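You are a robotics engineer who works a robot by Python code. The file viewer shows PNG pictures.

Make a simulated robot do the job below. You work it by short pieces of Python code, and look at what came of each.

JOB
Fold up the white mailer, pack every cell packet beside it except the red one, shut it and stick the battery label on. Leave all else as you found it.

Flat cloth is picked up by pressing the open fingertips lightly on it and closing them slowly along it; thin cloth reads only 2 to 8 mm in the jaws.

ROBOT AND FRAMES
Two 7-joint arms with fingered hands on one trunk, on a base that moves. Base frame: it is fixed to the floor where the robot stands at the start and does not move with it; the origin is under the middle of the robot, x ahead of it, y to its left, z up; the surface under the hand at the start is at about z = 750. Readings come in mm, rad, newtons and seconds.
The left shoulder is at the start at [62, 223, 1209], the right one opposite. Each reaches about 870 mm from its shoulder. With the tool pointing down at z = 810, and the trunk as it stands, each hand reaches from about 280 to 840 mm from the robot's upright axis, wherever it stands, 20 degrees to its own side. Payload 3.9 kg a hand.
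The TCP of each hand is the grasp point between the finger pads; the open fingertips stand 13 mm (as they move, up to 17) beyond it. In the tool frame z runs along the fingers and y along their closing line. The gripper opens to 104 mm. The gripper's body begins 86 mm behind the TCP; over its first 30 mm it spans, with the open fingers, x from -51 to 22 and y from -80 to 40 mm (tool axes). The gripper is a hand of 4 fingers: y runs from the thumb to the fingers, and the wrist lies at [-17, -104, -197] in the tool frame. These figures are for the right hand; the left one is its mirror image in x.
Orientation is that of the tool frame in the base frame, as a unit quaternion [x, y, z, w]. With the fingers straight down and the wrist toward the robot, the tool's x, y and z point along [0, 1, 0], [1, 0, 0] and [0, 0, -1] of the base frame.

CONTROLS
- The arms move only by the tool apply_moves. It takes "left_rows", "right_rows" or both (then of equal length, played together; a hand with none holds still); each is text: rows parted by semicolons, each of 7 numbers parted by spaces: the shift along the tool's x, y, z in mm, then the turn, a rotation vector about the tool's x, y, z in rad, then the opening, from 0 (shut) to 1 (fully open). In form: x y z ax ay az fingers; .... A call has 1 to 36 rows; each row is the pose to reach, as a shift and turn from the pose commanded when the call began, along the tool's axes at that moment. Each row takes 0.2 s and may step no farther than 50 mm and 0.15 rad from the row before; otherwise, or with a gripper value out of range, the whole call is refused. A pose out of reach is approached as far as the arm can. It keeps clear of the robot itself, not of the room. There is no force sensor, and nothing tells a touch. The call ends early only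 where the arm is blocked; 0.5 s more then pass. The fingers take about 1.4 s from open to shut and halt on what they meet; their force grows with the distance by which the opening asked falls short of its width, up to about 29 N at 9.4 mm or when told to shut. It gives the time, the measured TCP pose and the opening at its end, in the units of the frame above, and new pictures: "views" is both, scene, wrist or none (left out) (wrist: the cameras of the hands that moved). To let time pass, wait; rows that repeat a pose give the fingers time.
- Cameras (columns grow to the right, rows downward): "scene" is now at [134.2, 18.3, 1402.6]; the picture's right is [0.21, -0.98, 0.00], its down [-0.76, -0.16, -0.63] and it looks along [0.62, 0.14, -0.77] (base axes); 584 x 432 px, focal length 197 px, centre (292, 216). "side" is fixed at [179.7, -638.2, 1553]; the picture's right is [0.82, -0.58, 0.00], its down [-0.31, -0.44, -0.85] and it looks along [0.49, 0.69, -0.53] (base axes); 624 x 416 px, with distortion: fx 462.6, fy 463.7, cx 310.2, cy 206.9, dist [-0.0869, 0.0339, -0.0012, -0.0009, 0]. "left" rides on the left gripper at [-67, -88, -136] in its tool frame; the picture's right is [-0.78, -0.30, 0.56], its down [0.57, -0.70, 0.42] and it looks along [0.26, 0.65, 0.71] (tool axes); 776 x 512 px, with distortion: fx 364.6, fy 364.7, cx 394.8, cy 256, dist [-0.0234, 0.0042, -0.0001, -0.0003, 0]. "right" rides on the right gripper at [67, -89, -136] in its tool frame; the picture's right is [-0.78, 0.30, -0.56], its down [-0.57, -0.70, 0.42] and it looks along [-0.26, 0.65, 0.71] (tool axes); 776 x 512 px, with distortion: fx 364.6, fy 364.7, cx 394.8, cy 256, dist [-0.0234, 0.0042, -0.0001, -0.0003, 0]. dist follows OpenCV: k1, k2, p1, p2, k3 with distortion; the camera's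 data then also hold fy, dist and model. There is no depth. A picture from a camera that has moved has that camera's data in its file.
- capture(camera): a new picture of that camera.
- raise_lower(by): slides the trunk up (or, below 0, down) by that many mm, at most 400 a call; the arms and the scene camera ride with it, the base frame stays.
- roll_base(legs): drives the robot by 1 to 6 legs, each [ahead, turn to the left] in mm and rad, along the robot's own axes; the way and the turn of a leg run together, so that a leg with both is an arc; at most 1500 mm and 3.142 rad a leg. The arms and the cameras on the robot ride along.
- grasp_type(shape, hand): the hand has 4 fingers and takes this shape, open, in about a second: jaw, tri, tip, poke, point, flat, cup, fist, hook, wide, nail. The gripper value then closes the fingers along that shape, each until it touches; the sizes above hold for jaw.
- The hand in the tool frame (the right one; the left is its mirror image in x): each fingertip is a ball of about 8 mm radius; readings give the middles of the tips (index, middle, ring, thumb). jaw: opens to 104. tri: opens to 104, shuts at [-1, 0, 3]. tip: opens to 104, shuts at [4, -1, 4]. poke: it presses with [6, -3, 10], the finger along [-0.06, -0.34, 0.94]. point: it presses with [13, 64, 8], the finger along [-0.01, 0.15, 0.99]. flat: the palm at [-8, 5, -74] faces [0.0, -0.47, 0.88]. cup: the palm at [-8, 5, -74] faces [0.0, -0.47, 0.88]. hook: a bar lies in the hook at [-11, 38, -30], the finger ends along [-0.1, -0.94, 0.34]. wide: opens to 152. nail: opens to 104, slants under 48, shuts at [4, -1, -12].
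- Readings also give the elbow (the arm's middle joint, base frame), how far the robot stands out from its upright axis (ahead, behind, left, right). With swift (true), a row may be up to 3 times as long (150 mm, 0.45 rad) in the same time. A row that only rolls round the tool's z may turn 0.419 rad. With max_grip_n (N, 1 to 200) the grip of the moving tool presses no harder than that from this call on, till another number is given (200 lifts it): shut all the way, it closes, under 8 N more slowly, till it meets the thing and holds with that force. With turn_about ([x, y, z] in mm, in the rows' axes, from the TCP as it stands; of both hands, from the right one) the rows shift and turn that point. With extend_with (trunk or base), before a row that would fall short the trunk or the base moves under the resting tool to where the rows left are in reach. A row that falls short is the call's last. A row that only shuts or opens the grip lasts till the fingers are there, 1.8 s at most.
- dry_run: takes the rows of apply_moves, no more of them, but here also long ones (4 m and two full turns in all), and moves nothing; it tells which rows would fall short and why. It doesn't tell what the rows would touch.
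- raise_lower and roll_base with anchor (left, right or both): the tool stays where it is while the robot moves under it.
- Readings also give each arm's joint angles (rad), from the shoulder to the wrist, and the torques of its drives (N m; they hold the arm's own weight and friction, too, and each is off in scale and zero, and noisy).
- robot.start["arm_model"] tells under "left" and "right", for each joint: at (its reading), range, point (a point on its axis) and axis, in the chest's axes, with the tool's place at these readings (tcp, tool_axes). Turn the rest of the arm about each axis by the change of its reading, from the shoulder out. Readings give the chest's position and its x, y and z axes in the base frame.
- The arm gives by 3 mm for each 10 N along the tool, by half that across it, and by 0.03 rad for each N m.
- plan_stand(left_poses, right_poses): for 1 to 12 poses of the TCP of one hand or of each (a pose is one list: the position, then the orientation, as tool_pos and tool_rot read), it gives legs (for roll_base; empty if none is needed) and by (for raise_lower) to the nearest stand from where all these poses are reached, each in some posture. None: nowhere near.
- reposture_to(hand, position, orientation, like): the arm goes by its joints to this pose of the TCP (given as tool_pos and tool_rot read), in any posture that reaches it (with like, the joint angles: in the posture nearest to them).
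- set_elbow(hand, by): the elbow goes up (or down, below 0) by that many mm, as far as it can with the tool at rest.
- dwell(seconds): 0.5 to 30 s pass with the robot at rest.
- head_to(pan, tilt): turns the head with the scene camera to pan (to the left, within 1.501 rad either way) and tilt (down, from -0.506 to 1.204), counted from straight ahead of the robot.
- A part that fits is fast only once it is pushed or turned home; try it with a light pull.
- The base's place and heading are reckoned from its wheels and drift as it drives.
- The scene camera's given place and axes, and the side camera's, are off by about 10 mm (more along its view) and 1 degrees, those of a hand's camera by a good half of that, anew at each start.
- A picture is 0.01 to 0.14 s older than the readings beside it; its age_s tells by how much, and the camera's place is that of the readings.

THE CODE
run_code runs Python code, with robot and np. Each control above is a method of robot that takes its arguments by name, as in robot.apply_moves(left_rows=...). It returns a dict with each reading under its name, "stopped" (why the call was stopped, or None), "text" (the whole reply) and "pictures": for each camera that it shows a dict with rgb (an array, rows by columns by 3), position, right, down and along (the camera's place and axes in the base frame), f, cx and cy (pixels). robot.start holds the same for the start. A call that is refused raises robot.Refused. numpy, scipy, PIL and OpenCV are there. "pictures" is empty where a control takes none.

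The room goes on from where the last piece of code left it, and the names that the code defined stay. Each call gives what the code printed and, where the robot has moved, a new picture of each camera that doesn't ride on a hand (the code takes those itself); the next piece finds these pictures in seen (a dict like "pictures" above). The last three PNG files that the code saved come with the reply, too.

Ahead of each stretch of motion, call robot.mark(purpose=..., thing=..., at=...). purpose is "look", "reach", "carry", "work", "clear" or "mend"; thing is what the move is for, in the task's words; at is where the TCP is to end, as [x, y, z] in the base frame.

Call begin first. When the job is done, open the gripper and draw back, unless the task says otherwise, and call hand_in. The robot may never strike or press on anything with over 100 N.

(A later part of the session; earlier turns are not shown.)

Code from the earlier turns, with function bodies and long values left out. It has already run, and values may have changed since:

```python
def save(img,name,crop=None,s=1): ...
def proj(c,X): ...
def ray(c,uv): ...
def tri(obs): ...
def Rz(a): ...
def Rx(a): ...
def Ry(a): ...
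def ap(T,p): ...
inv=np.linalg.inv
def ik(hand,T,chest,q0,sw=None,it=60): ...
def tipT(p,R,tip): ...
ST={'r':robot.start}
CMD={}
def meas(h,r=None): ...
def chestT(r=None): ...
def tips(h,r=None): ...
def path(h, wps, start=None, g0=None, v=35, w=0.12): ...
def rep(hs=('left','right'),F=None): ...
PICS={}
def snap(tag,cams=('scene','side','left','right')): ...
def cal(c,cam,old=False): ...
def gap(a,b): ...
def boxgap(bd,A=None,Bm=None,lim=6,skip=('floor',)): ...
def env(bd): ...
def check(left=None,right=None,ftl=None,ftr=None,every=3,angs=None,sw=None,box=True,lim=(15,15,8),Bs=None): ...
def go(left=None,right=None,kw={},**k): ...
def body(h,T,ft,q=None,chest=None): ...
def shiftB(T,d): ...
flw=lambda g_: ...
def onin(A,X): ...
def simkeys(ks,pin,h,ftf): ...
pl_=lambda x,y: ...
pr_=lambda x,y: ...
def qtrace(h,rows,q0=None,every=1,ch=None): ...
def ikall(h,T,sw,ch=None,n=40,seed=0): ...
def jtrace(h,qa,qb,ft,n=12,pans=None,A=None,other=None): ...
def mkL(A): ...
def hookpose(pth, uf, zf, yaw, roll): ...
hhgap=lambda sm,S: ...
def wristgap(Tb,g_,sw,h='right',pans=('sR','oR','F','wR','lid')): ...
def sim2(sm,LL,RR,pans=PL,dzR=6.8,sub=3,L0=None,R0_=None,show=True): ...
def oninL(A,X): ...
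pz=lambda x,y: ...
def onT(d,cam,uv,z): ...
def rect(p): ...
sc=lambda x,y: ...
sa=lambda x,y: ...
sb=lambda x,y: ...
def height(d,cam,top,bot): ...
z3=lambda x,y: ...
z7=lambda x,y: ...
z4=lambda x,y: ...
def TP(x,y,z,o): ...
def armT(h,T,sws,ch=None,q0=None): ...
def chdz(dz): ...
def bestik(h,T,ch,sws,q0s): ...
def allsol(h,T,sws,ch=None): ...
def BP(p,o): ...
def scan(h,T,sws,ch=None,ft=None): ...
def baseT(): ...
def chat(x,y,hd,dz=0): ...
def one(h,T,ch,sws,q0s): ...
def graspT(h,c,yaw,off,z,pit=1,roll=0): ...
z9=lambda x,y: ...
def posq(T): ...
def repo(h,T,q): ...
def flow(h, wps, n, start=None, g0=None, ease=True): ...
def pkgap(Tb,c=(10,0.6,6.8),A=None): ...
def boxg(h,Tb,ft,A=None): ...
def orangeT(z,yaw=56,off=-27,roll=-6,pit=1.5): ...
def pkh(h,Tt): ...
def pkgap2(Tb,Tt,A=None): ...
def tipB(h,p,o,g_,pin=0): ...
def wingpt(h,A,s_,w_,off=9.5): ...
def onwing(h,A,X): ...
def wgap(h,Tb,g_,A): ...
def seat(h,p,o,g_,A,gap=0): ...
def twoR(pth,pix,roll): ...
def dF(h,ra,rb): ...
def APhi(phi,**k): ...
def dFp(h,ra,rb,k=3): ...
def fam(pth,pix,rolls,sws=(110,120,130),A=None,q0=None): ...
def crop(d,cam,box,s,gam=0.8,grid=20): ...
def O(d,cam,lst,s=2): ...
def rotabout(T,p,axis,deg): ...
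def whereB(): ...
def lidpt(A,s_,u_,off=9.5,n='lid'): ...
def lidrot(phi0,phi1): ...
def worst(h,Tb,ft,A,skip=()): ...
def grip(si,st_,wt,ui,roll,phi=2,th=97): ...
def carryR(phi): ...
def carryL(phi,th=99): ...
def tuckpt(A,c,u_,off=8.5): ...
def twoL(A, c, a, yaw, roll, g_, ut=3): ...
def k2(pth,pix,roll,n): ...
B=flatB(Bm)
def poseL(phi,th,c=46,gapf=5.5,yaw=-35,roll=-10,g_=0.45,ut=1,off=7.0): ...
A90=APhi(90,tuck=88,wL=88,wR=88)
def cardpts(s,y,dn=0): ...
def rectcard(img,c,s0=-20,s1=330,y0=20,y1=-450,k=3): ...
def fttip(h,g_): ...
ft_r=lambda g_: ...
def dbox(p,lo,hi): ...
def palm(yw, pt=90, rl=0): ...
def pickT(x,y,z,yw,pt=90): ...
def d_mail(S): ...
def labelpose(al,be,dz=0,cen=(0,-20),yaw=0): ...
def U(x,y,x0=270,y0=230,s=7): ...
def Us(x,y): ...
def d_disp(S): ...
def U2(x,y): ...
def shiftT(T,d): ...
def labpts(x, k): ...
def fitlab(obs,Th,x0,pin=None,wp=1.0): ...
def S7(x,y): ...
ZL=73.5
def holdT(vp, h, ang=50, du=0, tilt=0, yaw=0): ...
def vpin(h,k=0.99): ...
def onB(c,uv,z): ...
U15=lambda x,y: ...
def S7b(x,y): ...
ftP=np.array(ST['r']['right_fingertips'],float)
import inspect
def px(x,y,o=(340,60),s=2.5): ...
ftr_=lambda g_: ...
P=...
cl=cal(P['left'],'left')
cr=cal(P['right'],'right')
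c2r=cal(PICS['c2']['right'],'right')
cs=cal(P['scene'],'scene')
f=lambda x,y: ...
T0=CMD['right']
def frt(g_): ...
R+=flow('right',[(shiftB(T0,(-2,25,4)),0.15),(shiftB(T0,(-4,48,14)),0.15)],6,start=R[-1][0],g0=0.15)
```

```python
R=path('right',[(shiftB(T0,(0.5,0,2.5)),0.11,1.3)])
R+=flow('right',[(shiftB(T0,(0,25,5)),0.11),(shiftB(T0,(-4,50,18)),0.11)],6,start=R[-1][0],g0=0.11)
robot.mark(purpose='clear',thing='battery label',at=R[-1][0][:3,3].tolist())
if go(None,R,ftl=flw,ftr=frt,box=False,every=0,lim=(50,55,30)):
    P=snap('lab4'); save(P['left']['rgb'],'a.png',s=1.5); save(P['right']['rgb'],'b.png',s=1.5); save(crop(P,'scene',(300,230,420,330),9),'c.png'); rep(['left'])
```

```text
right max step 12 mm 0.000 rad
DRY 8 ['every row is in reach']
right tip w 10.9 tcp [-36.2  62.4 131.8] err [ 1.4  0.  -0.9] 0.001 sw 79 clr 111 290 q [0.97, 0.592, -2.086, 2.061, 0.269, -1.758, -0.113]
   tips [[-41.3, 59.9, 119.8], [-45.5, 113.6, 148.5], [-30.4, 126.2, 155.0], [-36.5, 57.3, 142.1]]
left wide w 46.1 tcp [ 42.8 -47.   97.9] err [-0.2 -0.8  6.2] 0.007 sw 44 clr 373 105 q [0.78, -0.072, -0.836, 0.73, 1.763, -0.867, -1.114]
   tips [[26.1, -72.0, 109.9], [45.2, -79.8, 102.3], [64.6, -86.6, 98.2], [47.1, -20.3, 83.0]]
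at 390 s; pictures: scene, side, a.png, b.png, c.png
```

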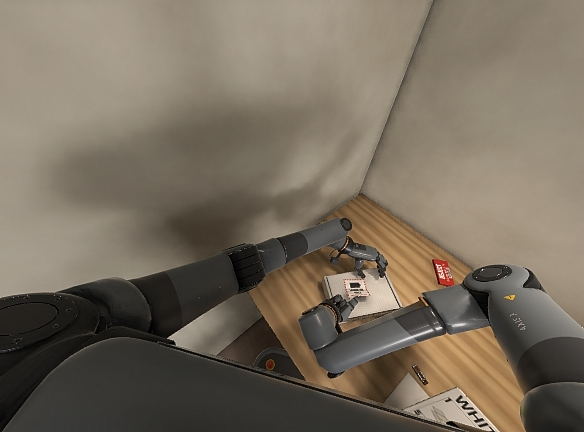

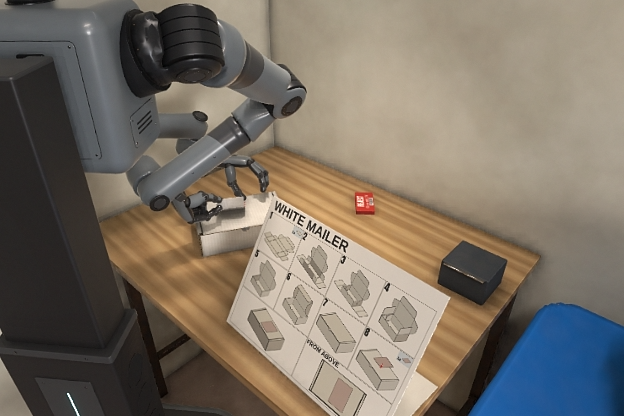

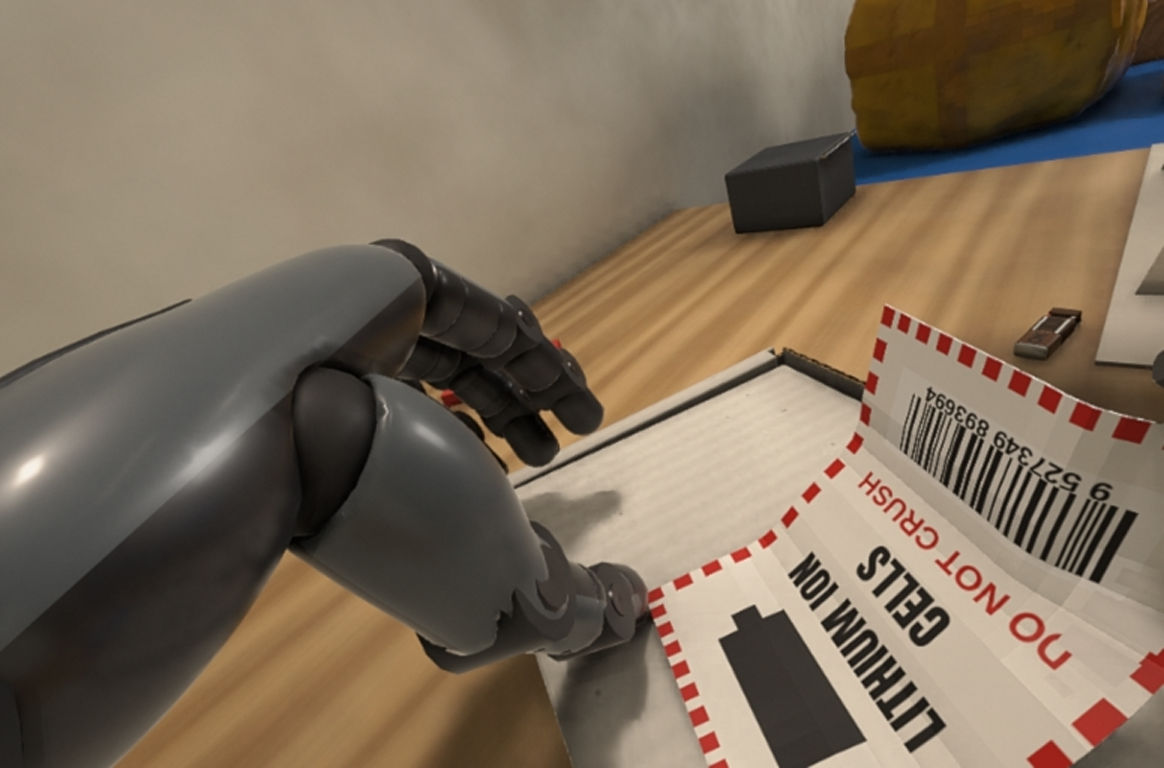

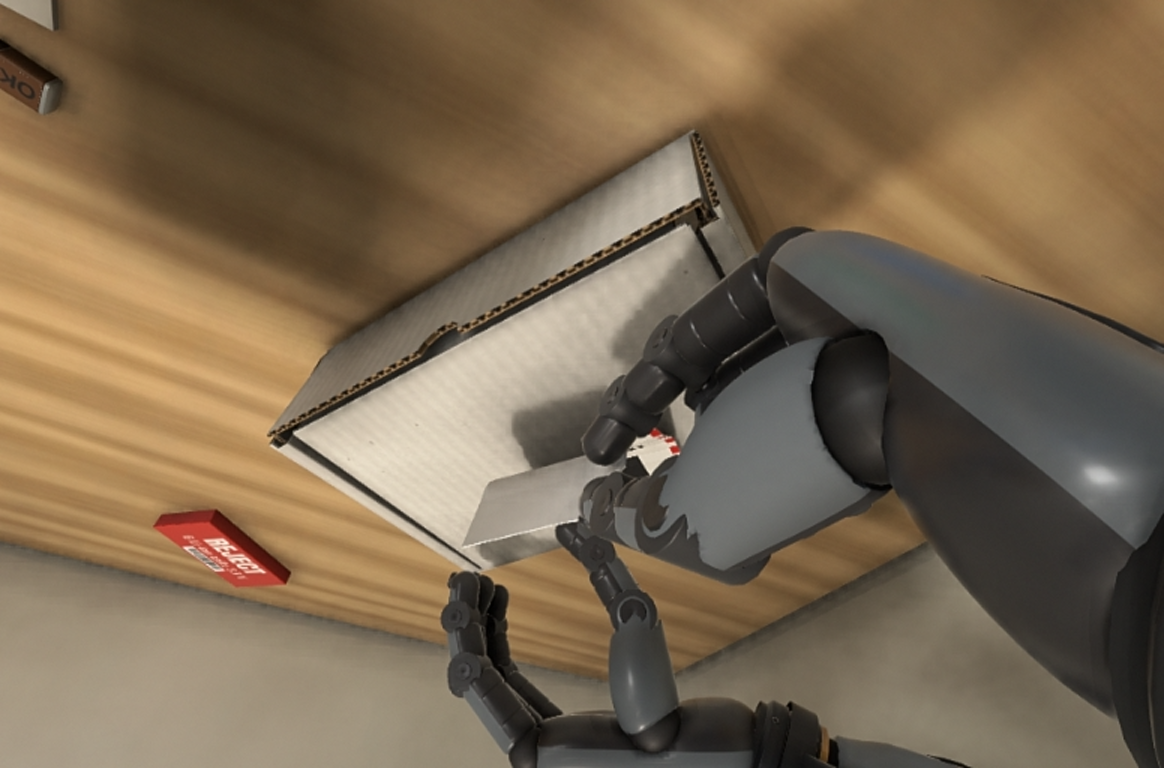

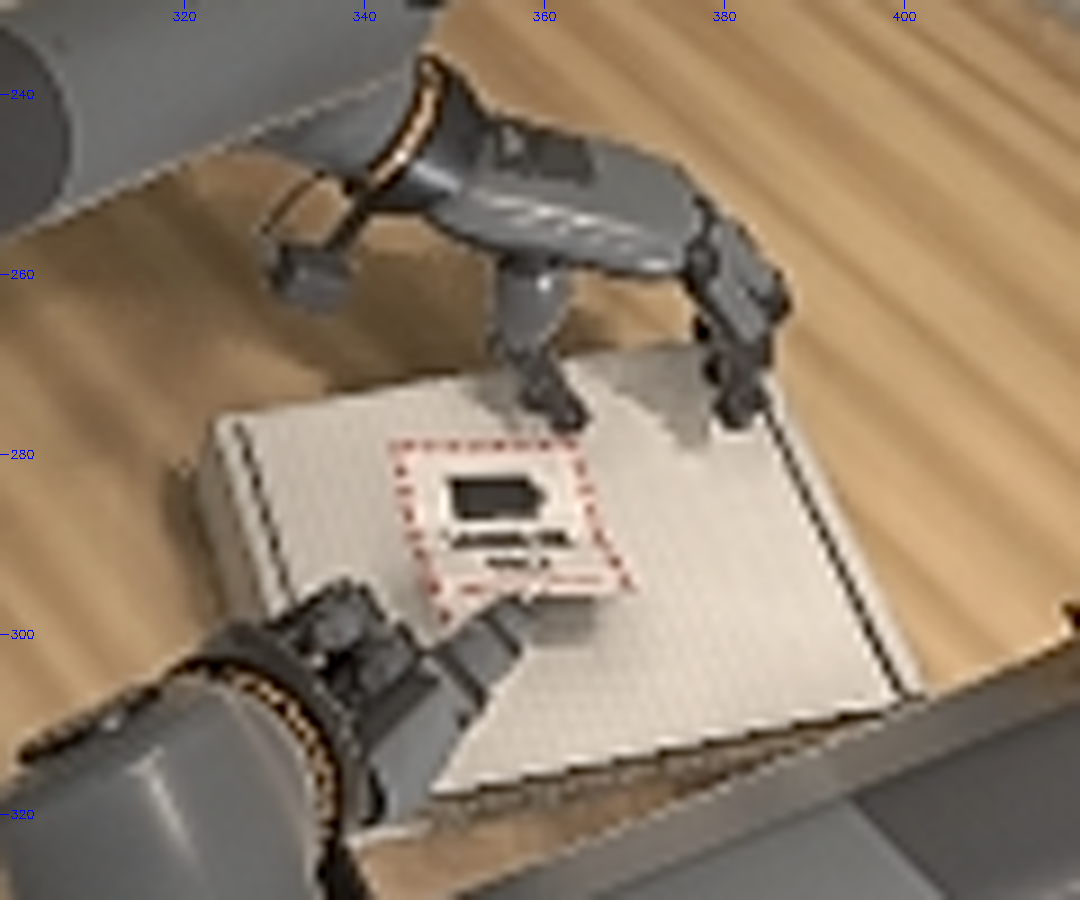

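```python
save(crop(P,'right',(290,240,480,390),7,grid=10),'a.png'); save(crop(P,'side',(180,170,290,250),11,grid=10),'b.png'); save(crop(P,'left',(500,180,776,512),4,grid=20),'c.png')
cl=cal(P['left'],'left'); cr=cal(P['right'],'right'); cs=cal(P['scene'],'scene')
print('L',onB(cl,[(648/1.5,592/1.5),(710/1.5,767/1.5),(757/1.5,546/1.5)],74))
print('S',onB(cs,[f(390,441),f(581,436)],74))
print(ST['r']['right_joint torques'] if 'right_joint torques' in ST['r'] else [k for k in ST['r']])
```

```text
L [[ 38.6 -22.8]
 [ 48.7  25.9]
 [  3.8 -17.3]]
S [[ 54.9  51.9]
 [ 41.9 -26.6]]
[11.78, 0.29, 3.79, 3.06, -1.12, -0.56, 0.05]
at 390 s; pictures: a.png, b.png, c.png
```

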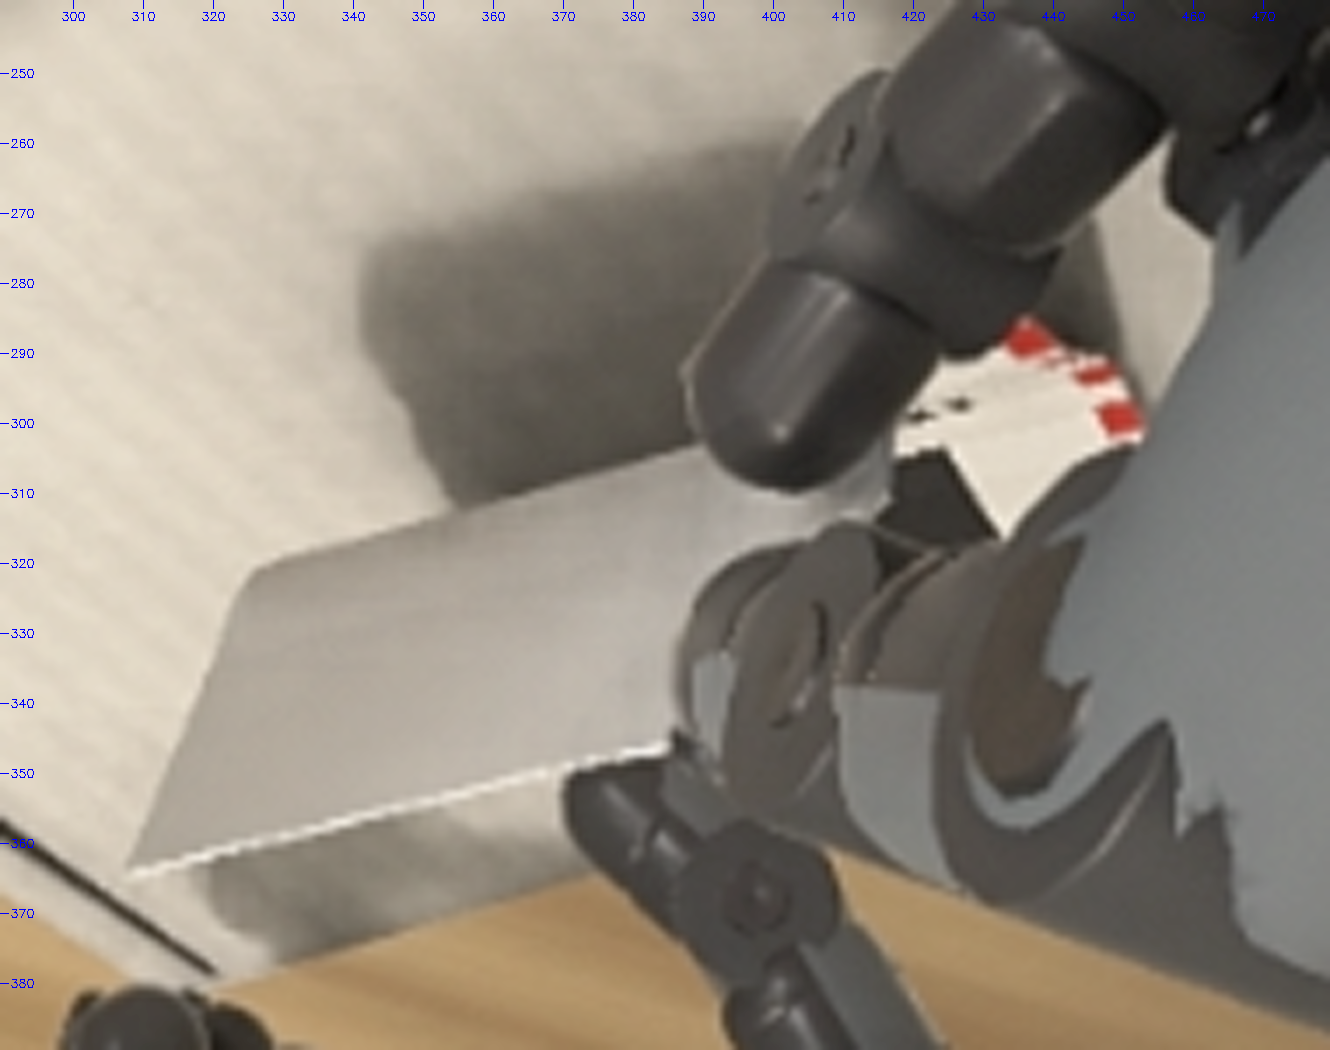

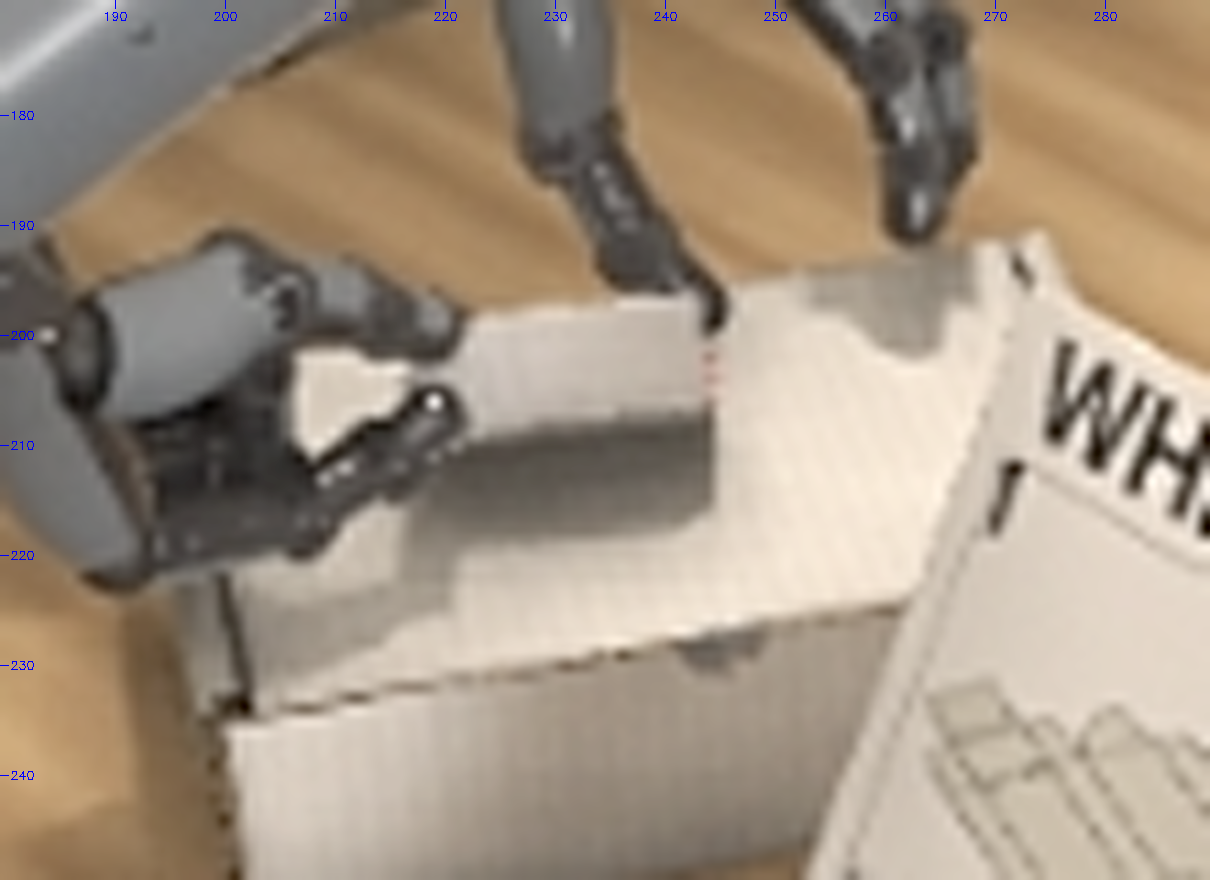

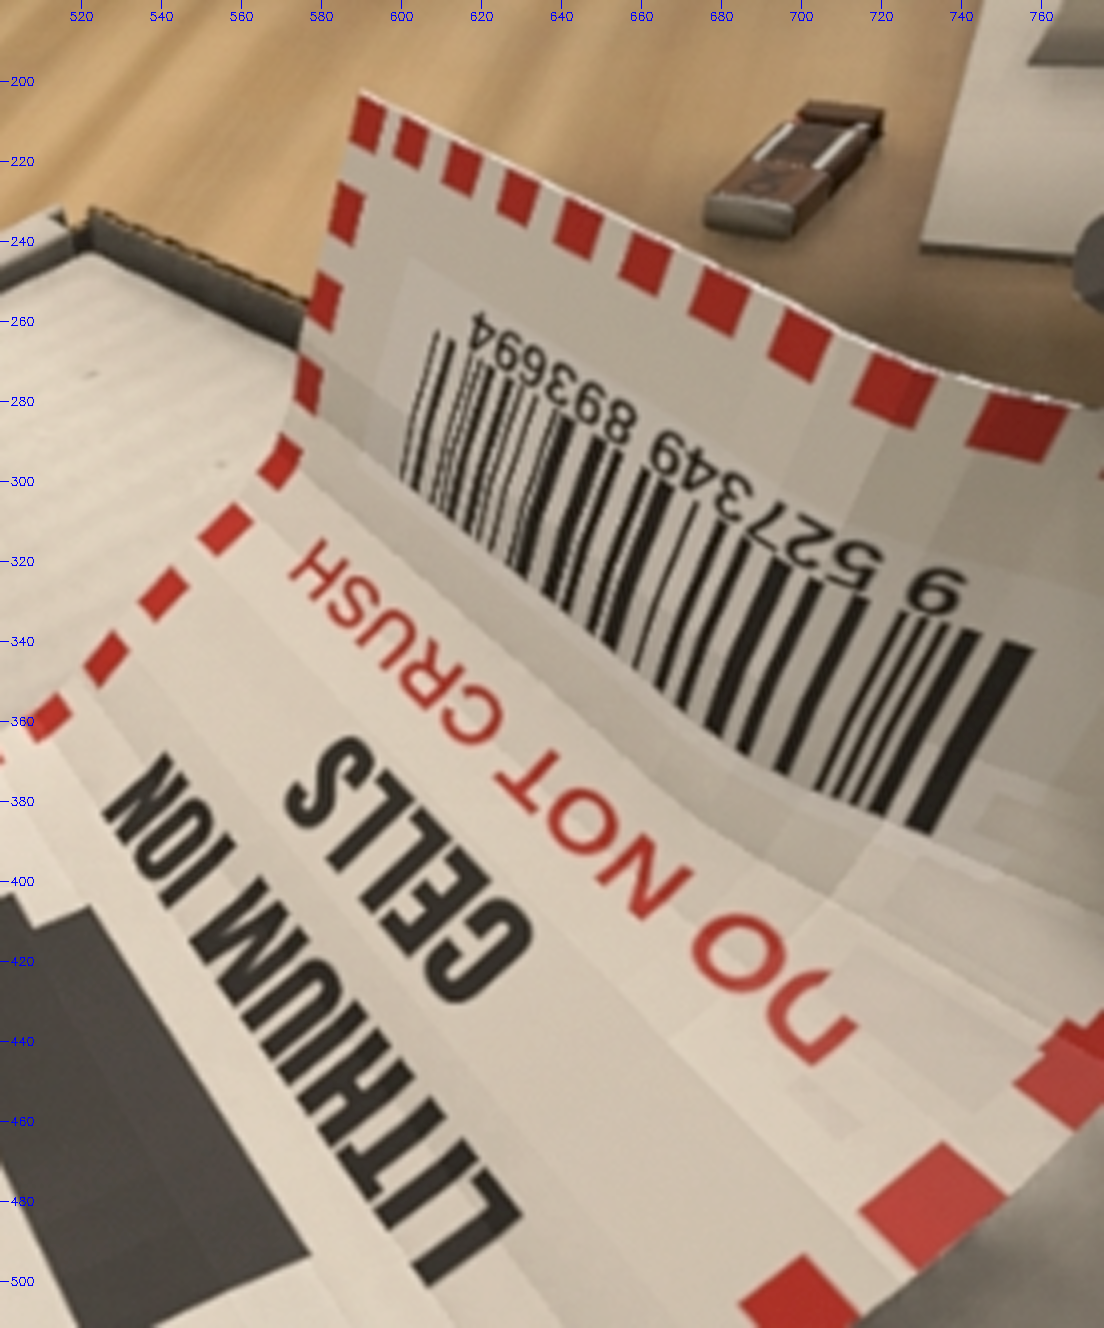

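```python
cd=cal(P['side'],'side')
def t3(*o):
    X,e=tri(list(o)); return ap(inv(B),X).round(1),np.round(e,1)
print('front right',t3((cl,(590,202)),(cr,(307.5,364.8))))
print('front right +side',t3((cl,(590,202)),(cr,(307.5,364.8)),(cd,(243.5,196.5))))
print('kink right',t3((cl,(573,288)),(cr,(324.5,321))))
print('far left: R cam kink',onB(cr,[(452,298),(447,290),(436,285)],74),onB(cr,[(452,298),(447,290),(436,285)],85))
# front edge plane: line in the right image (307.5,364.8)-(385,346.3); points of this edge in the left image
p0,v0=ray(cr,(307.5,364.8)); p1,v1=ray(cr,(385,346.3)); n=np.cross(v0[0],v1[0])
for uv in [(590,202),(630,221),(670,243),(700,262),(735,273),(770,281)]:
    p,v=ray(cl,uv); v=v[0]; t=n@(p0-p)/(n@v); print(uv,ap(inv(B),p+t*v).round(1))
print(ap(inv(B),tips('right')))
print([ (k,ST['r'][k]) for k in ST['r'] if k.startswith('right') and 'joints allow' not in k])
print('prev',[ (k,PICS['c3']['r'][k]) for k in ST['r'] if k.startswith('right') and ('torq' in k or 'finger' in k)])
```

```text
front right (array([-36.1,  -4. , 139.2]), array([0.5, 0.5]))
front right +side (array([-36.2,  -5.2, 138.8]), array([0.7, 1.2, 1.2]))
kink right (array([-28.1,  -7. , 103.5]), array([0.6, 0.6]))
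far left: R cam kink [[25.8 58.5]
 [16.5 59.5]
 [ 8.  55.6]] [[13.7 63.9]
 [ 4.9 64.9]
 [-3.  61.3]]
(590, 202) [-36.8  -5.  139.1]
(630, 221) [-33.3  13.6 138.4]
(670, 243) [-29.8  28.6 137.4]
(700, 262) [-27.2  38.2 136.5]
(735, 273) [-26.8  46.2 137. ]
(770, 281) [-27.   52.7 137.7]
[[-41.3  59.9 119.8]
 [-45.5 113.6 148.5]
 [-30.4 126.2 155. ]
 [-36.5  57.3 142.1]]
[('right_tool_pos', [564.2, 298.6, 932.8]), ('right_tool_rot', [-0.514, 0.58, -0.385, 0.501]), ('right_gripper_width', 10.9), ('right_shape', 'tip'), ('right_fingertips', [[7.8, 10.4, 2.9], [-10.8, -4.1, -53.4], [-30.0, -5.6, -60.9], [0.1, -11.2, 2.5]]), ('right_joint angles', [0.97, 0.592, -2.086, 2.061, 0.269, -1.758, -0.113]), ('right_joint torques', [11.78, 0.29, 3.79, 3.06, -1.12, -0.56, 0.05]), ('right_elbow', [673.2, 148.2, 1241.5])]
prev [('right_fingertips', [[6.7, 4.4, 3.4], [-11.4, -2.2, -57.0], [-30.0, -3.9, -64.3], [-0.1, -4.1, 2.5]]), ('right_joint torques', [10.99, 1.09, 3.55, 3.45, -0.75, -0.71, 0.09])]
at 390 s; pictures: none, as the robot has not moved
```

```python
tp=tips('right')
for nm,c in (('L',cl),('R',cr),('side',cd),('scene',cs)):
    print(nm,np.round(proj(c,tp[[0,3]]),1).tolist(),'cam in B',ap(inv(B),np.array(c['position'],float)).round(0),'dist',np.linalg.norm(tp[3]-np.array(c['position'])).round(0), 'left thumb',np.round(proj(c,tips('left')[[3]]),1).tolist())
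P2=snap('lab4b')
acc={c:np.mean([robot.capture(camera=c)['pictures'][c]['rgb'].astype(float) for _ in range(4)],0).astype(np.uint8) for c in ('scene','side','right')}
D={c:{'rgb':acc[c]} for c in acc}
save(crop(D,'right',(370,260,470,360),11,gam=0.6,grid=10),'a.png'); save(crop(D,'side',(200,185,255,225),20,grid=5),'b.png'); save(crop(D,'scene',(330,270,380,315),22,grid=5),'c.png')
print(np.abs(P2['left']['rgb'].astype(float)-P['left']['rgb']).mean())
```

```text
L [[833.2, 328.2], [829.8, 253.3]] cam in B [ 60.  89. 203.] dist 119.0 left thumb [[411.8, 394.7]]
R [[399.5, 294.2], [399.1, 337.5]] cam in B [-158.  141.  240.] dist 177.0 left thumb [[378.1, 353.7]]
side [[219.1, 208.1], [218.9, 199.6]] cam in B [-1061.   169.   758.] dist 1200.0 left thumb [[243.5, 198.2]]
scene [[354.2, 302.4], [356.2, 298.7]] cam in B [-176.  301.  787.] dist 703.0 left thumb [[362.6, 276.0]]
9.100728562607388
at 390 s; pictures: a.png, b.png, c.png
```

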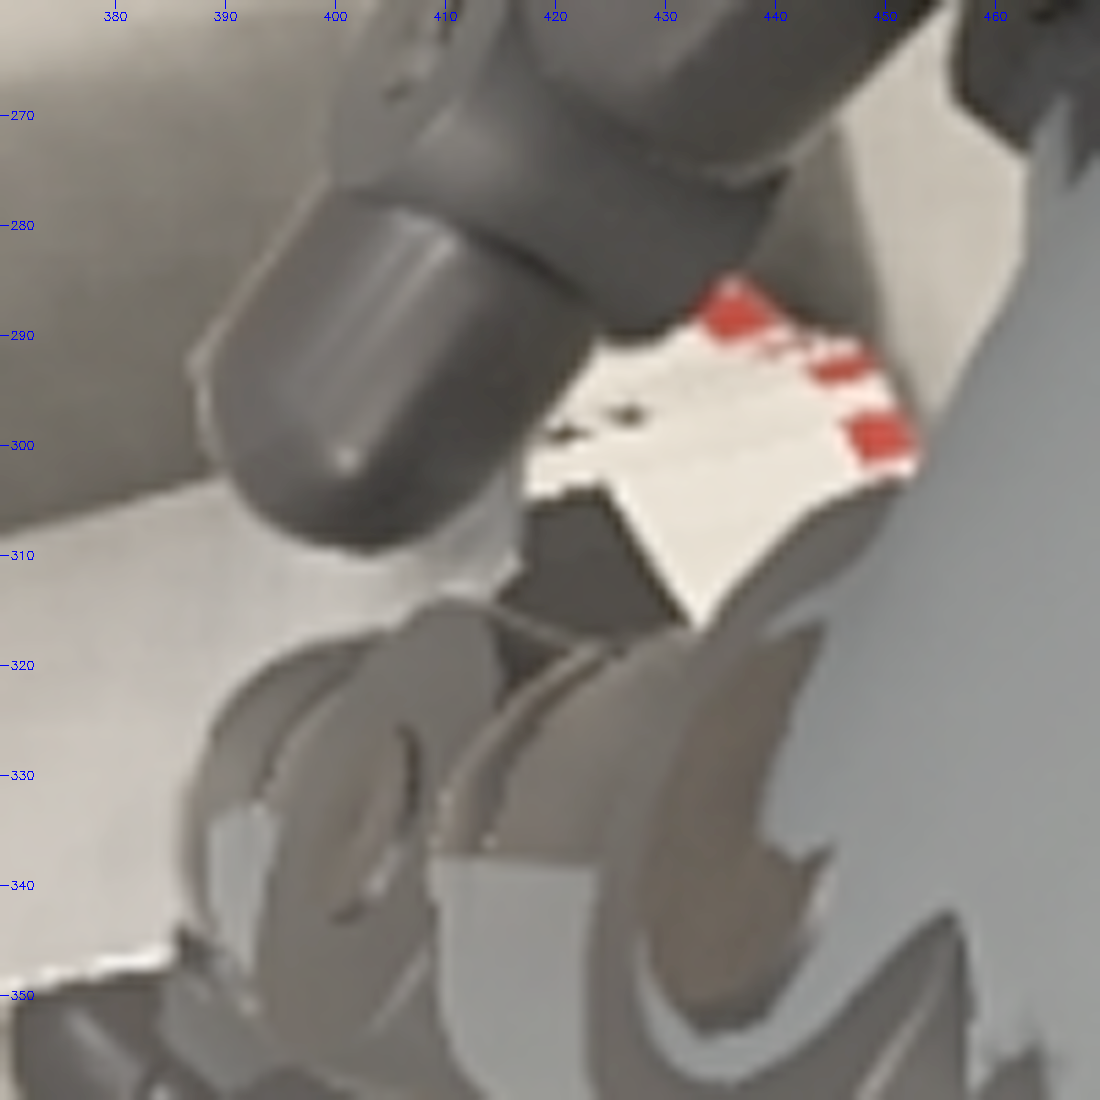

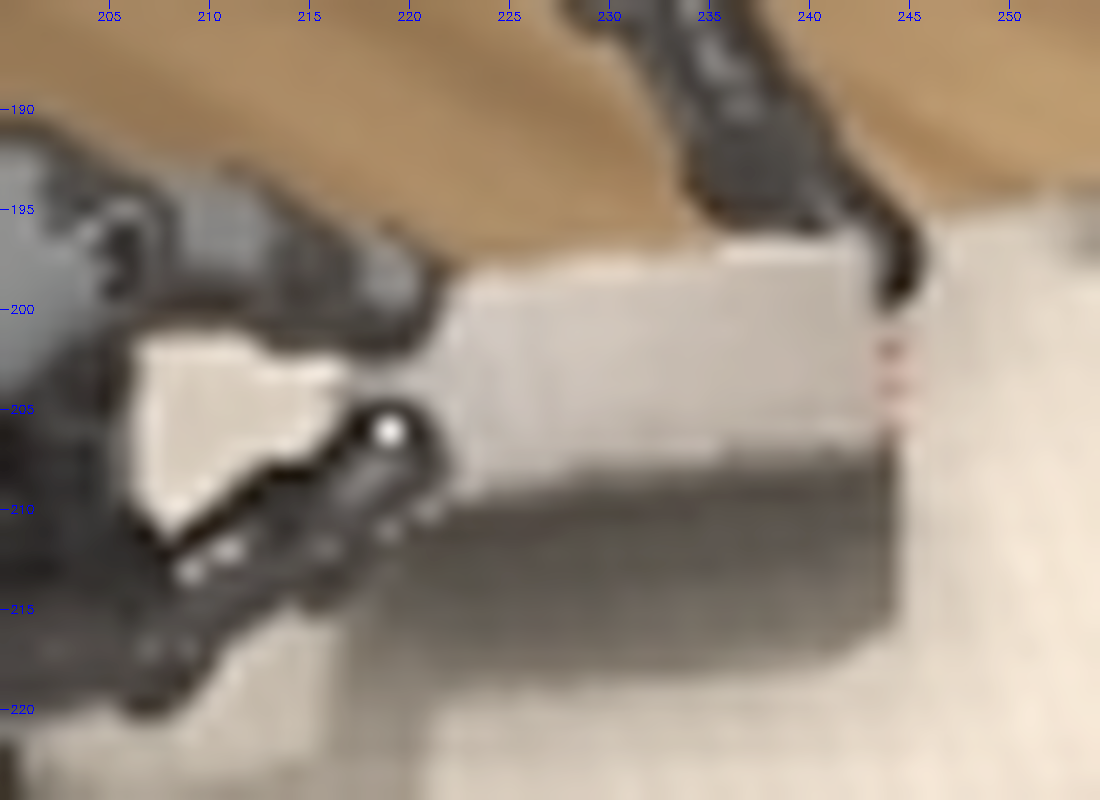

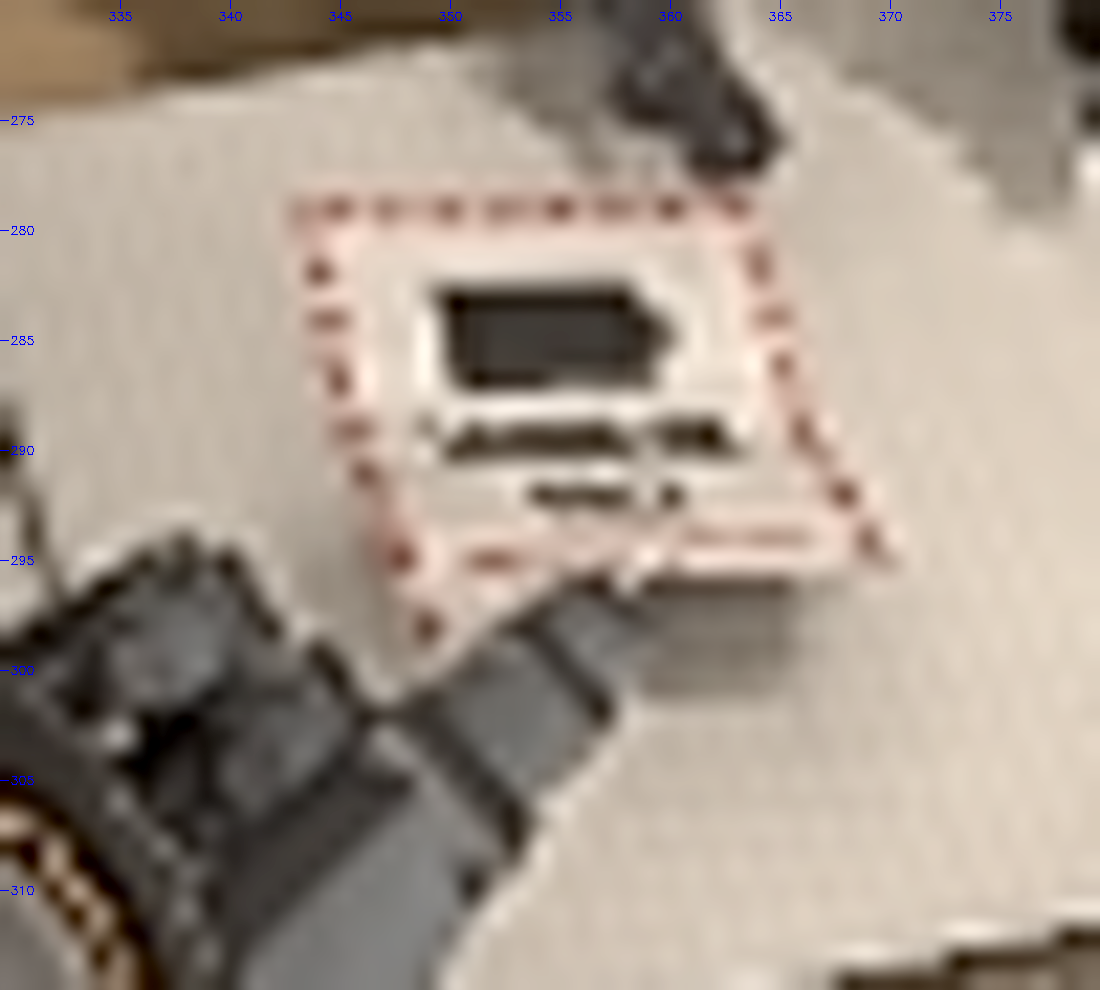

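```python
print('streak end',[onB(cs,[(360,290.5),(358,296)],z).tolist() for z in (110,125,138)])
for uv in [(700,262),(735,273),(770,281)]:
    print(uv,[onB(cl,[uv],z)[0].tolist() for z in (134,138,142,146,150)])
print('left edge marks',[onB(cl,[(776,462),(752,479),(735,500),(714,511)],z).tolist() for z in (85,95,105,115)])
print('left edge scene',[onB(cs,[(348.3,299),(347.3,295),(345.5,290.5)],z).tolist() for z in (85,95,105,115)])
print('left edge right cam',[onB(cr,[(435,285),(417,310),(414,313)],z).tolist() for z in (85,95,105,115,125)])
save(P2['left']['rgb'],'a.png',s=1.5); save(crop(P2,'left',(640,220,776,512),5,gam=0.7,grid=20),'b.png')
```

```text
streak end [[[-7.1, 22.0], [-22.8, 35.9]], [[-10.9, 28.1], [-26.2, 41.8]], [[-14.1, 33.5], [-29.1, 46.9]]]
(700, 262) [[-30.5, 36.3], [-25.2, 39.3], [-19.9, 42.4], [-14.6, 45.5], [-9.4, 48.5]]
(735, 273) [[-30.7, 44.2], [-25.4, 46.8], [-20.1, 49.4], [-14.8, 52.0], [-9.5, 54.6]]
(770, 281) [[-32.0, 50.6], [-26.6, 52.8], [-21.3, 55.0], [-15.9, 57.3], [-10.5, 59.5]]
left edge marks [[[-24.9, 63.0], [-16.2, 62.6], [-8.1, 63.5], [-1.8, 62.6]], [[-17.6, 65.2], [-9.7, 64.8], [-2.3, 65.7], [3.4, 64.9]], [[-10.4, 67.4], [-3.2, 67.0], [3.5, 67.8], [8.7, 67.1]], [[-3.2, 69.6], [3.3, 69.3], [9.3, 70.0], [14.0, 69.3]]]
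left edge scene [[[-20.0, 62.8], [-6.8, 61.3], [8.9, 61.9]], [[-22.3, 66.2], [-9.2, 64.7], [6.3, 65.3]], [[-24.5, 69.6], [-11.6, 68.1], [3.6, 68.7]], [[-26.7, 73.0], [-14.1, 71.5], [1.0, 72.1]]]
left edge right cam [[[-3.3, 60.7], [12.6, 37.6], [14.4, 34.1]], [[-13.3, 65.9], [1.6, 44.3], [3.3, 41.0]], [[-23.2, 71.0], [-9.4, 50.9], [-7.8, 47.9]], [[-33.2, 76.2], [-20.4, 57.6], [-18.9, 54.7]], [[-43.1, 81.3], [-31.4, 64.2], [-30.0, 61.6]]]
at 390 s; pictures: a.png, b.png
```

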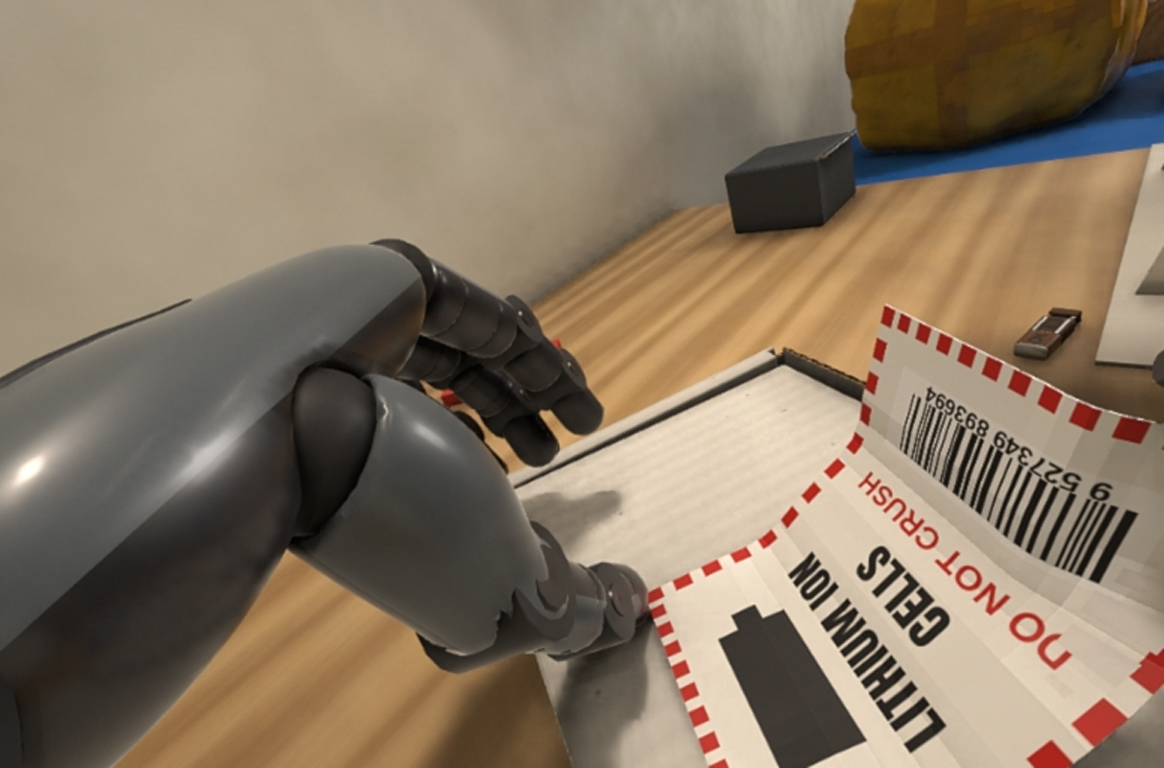

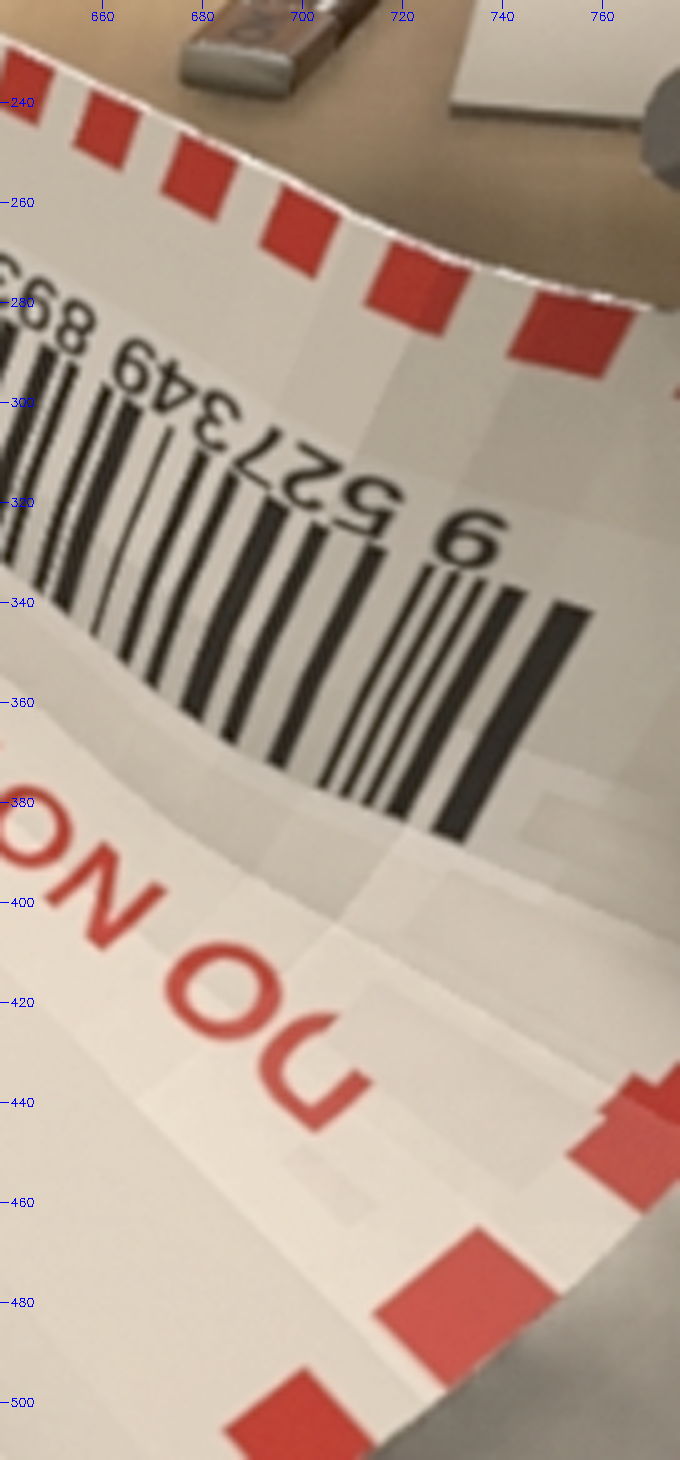

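```python
def frt(g_):
    return np.array([[7.3+4.7*g_,4.5+53.5*g_,2.9],[-10.8,-4.1,-53.4],[-30,-5.6,-60.9],[0.1,-5.2-54.8*g_,2.6-1.6*g_]])
TB0=inv(B)@CMD['right']; I0=ap(TB0,frt(0.11)[0]); print(I0, ap(inv(B),tips('right'))[0])
def aboutI(p,dang,g_,dyaw=0,dt=0): return B@tipT(np.array(p,float),Rz(dyaw)@Rx(dt)@Ry(dang)@TB0[:3,:3],frt(g_)[0])
print([ (j['range']) for j in robot.start['arm_model']['right']['joints']] if 'joints' in robot.start['arm_model']['right'] else robot.start['arm_model']['right'].keys())
qr=ST['r']['right_joint angles']; ql=ST['r']['left_joint angles']; ch=chestT()
bl=body('left',meas('left'),flw(0.3),ql,ch)
for dyaw in (0,15):
  for da in (0,15,25,35,45):
    T=aboutI(I0,da,0.3,dyaw); q,e=ik('right',T,ch,qr); br=body('right',T,frt(0.3),q,ch)
    print(dyaw,da,'e%.1f'%e,gap(bl,br),env(br),np.round(q,2),'thumb',ap(inv(B)@T,frt(0.3))[3].round(0),boxgap(br,A90,lim=12))
```

```text
[-42.7  59.8 120.7] [-41.3  59.9 119.8]
dict_keys(['at', 'range', 'point', 'axis', 'slides', 'tcp', 'tool_axes'])
0 0 e0.0 (73, 'cam', 'r2') (114, 291, 96.2) [ 1.   0.6 -2.1  2.1  0.3 -1.8 -0.1] thumb [-39.  53. 163.] {}
0 15 e0.0 (37, 'arm', 'arm') (141, 253, 99.6) [ 1.   0.6 -2.   2.1  0.6 -1.7 -0.3] thumb [-29.  53. 161.] {}
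0 25 e0.0 (10, 'arm', 'arm') (158, 227, 102.3) [ 1.   0.6 -1.9  2.   0.7 -1.7 -0.5] thumb [-22.  53. 158.] {}
0 35 e0.0 (-14, 'arm', 'arm') (169, 202, 104.7) [ 1.   0.5 -1.9  1.9  0.9 -1.8 -0.6] thumb [-16.  53. 153.] {}
0 45 e0.0 (-28, 'arm', 'arm') (172, 178, 101.8) [ 1.1  0.5 -1.8  1.8  1.1 -1.8 -0.7] thumb [-10.  53. 148.] {}
15 0 e0.0 (85, 'cam', 'r1') (99, 329, 96.2) [ 1.1  0.7 -2.2  2.2  0.1 -1.7 -0.2] thumb [-38.  54. 163.] {}
15 15 e0.0 (76, 'cam', 't2') (131, 292, 99.6) [ 1.1  0.6 -2.1  2.1  0.4 -1.7 -0.4] thumb [-27.  57. 161.] {}
15 25 e0.0 (47, 'arm', 'arm') (151, 262, 102.3) [ 1.1  0.6 -2.   2.1  0.6 -1.7 -0.6] thumb [-21.  58. 158.] {}
15 35 e0.0 (21, 'arm', 'arm') (169, 234, 104.7) [ 1.1  0.5 -2.   2.   0.8 -1.7 -0.7] thumb [-15.  60. 153.] {}
15 45 e0.0 (1, 'arm', 'arm') (181, 207, 101.8) [ 1.1  0.5 -1.9  1.9  0.9 -1.8 -0.8] thumb [-10.  61. 148.] {}
at 390 s; pictures: none, as the robot has not moved
```

```python
R=[(aboutI(I0,0,0.2),0.2),(aboutI(I0,2,0.3,1),0.3)]+[(aboutI(I0,a_,0.3,a_*0.6),0.3) for a_ in (7,13,18,22)]
robot.mark(purpose='mend',thing='battery label',at=R[-1][0][:3,3].tolist())
def look(tag):
    global P,cl,cr,cs,cd
    P=snap(tag); cl,cr,cs,cd=[cal(P[c],c) for c in ('left','right','scene','side')]
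    save(P['left']['rgb'],'a.png',s=1.5); save(crop(P,'right',(270,220,500,400),5.5,grid=10),'b.png')
    save(np.hstack([crop(P,'scene',(315,255,405,325),8,grid=10),crop(P,'side',(185,170,275,240),8,grid=10)]),'c.png')
if go(None,R,ftl=flw,ftr=frt,box=False,every=0,lim=(50,55,30)): look('lab5')
```

```text
DRY 6 ['every row is in reach']
right tip w 30.6 tcp [-29.6  61.7 139.2] err [ 0.7 -1.3  0. ] 0.003 sw 87 clr 149 266 q [1.086, 0.597, -2.059, 2.115, 0.555, -1.679, -0.497]
   tips [[-42.3, 57.6, 119.3], [-39.9, 105.3, 156.6], [-26.3, 120.7, 158.0], [-20.3, 55.1, 161.2]]
at 392 s; pictures: scene, side, a.png, b.png, c.png
```

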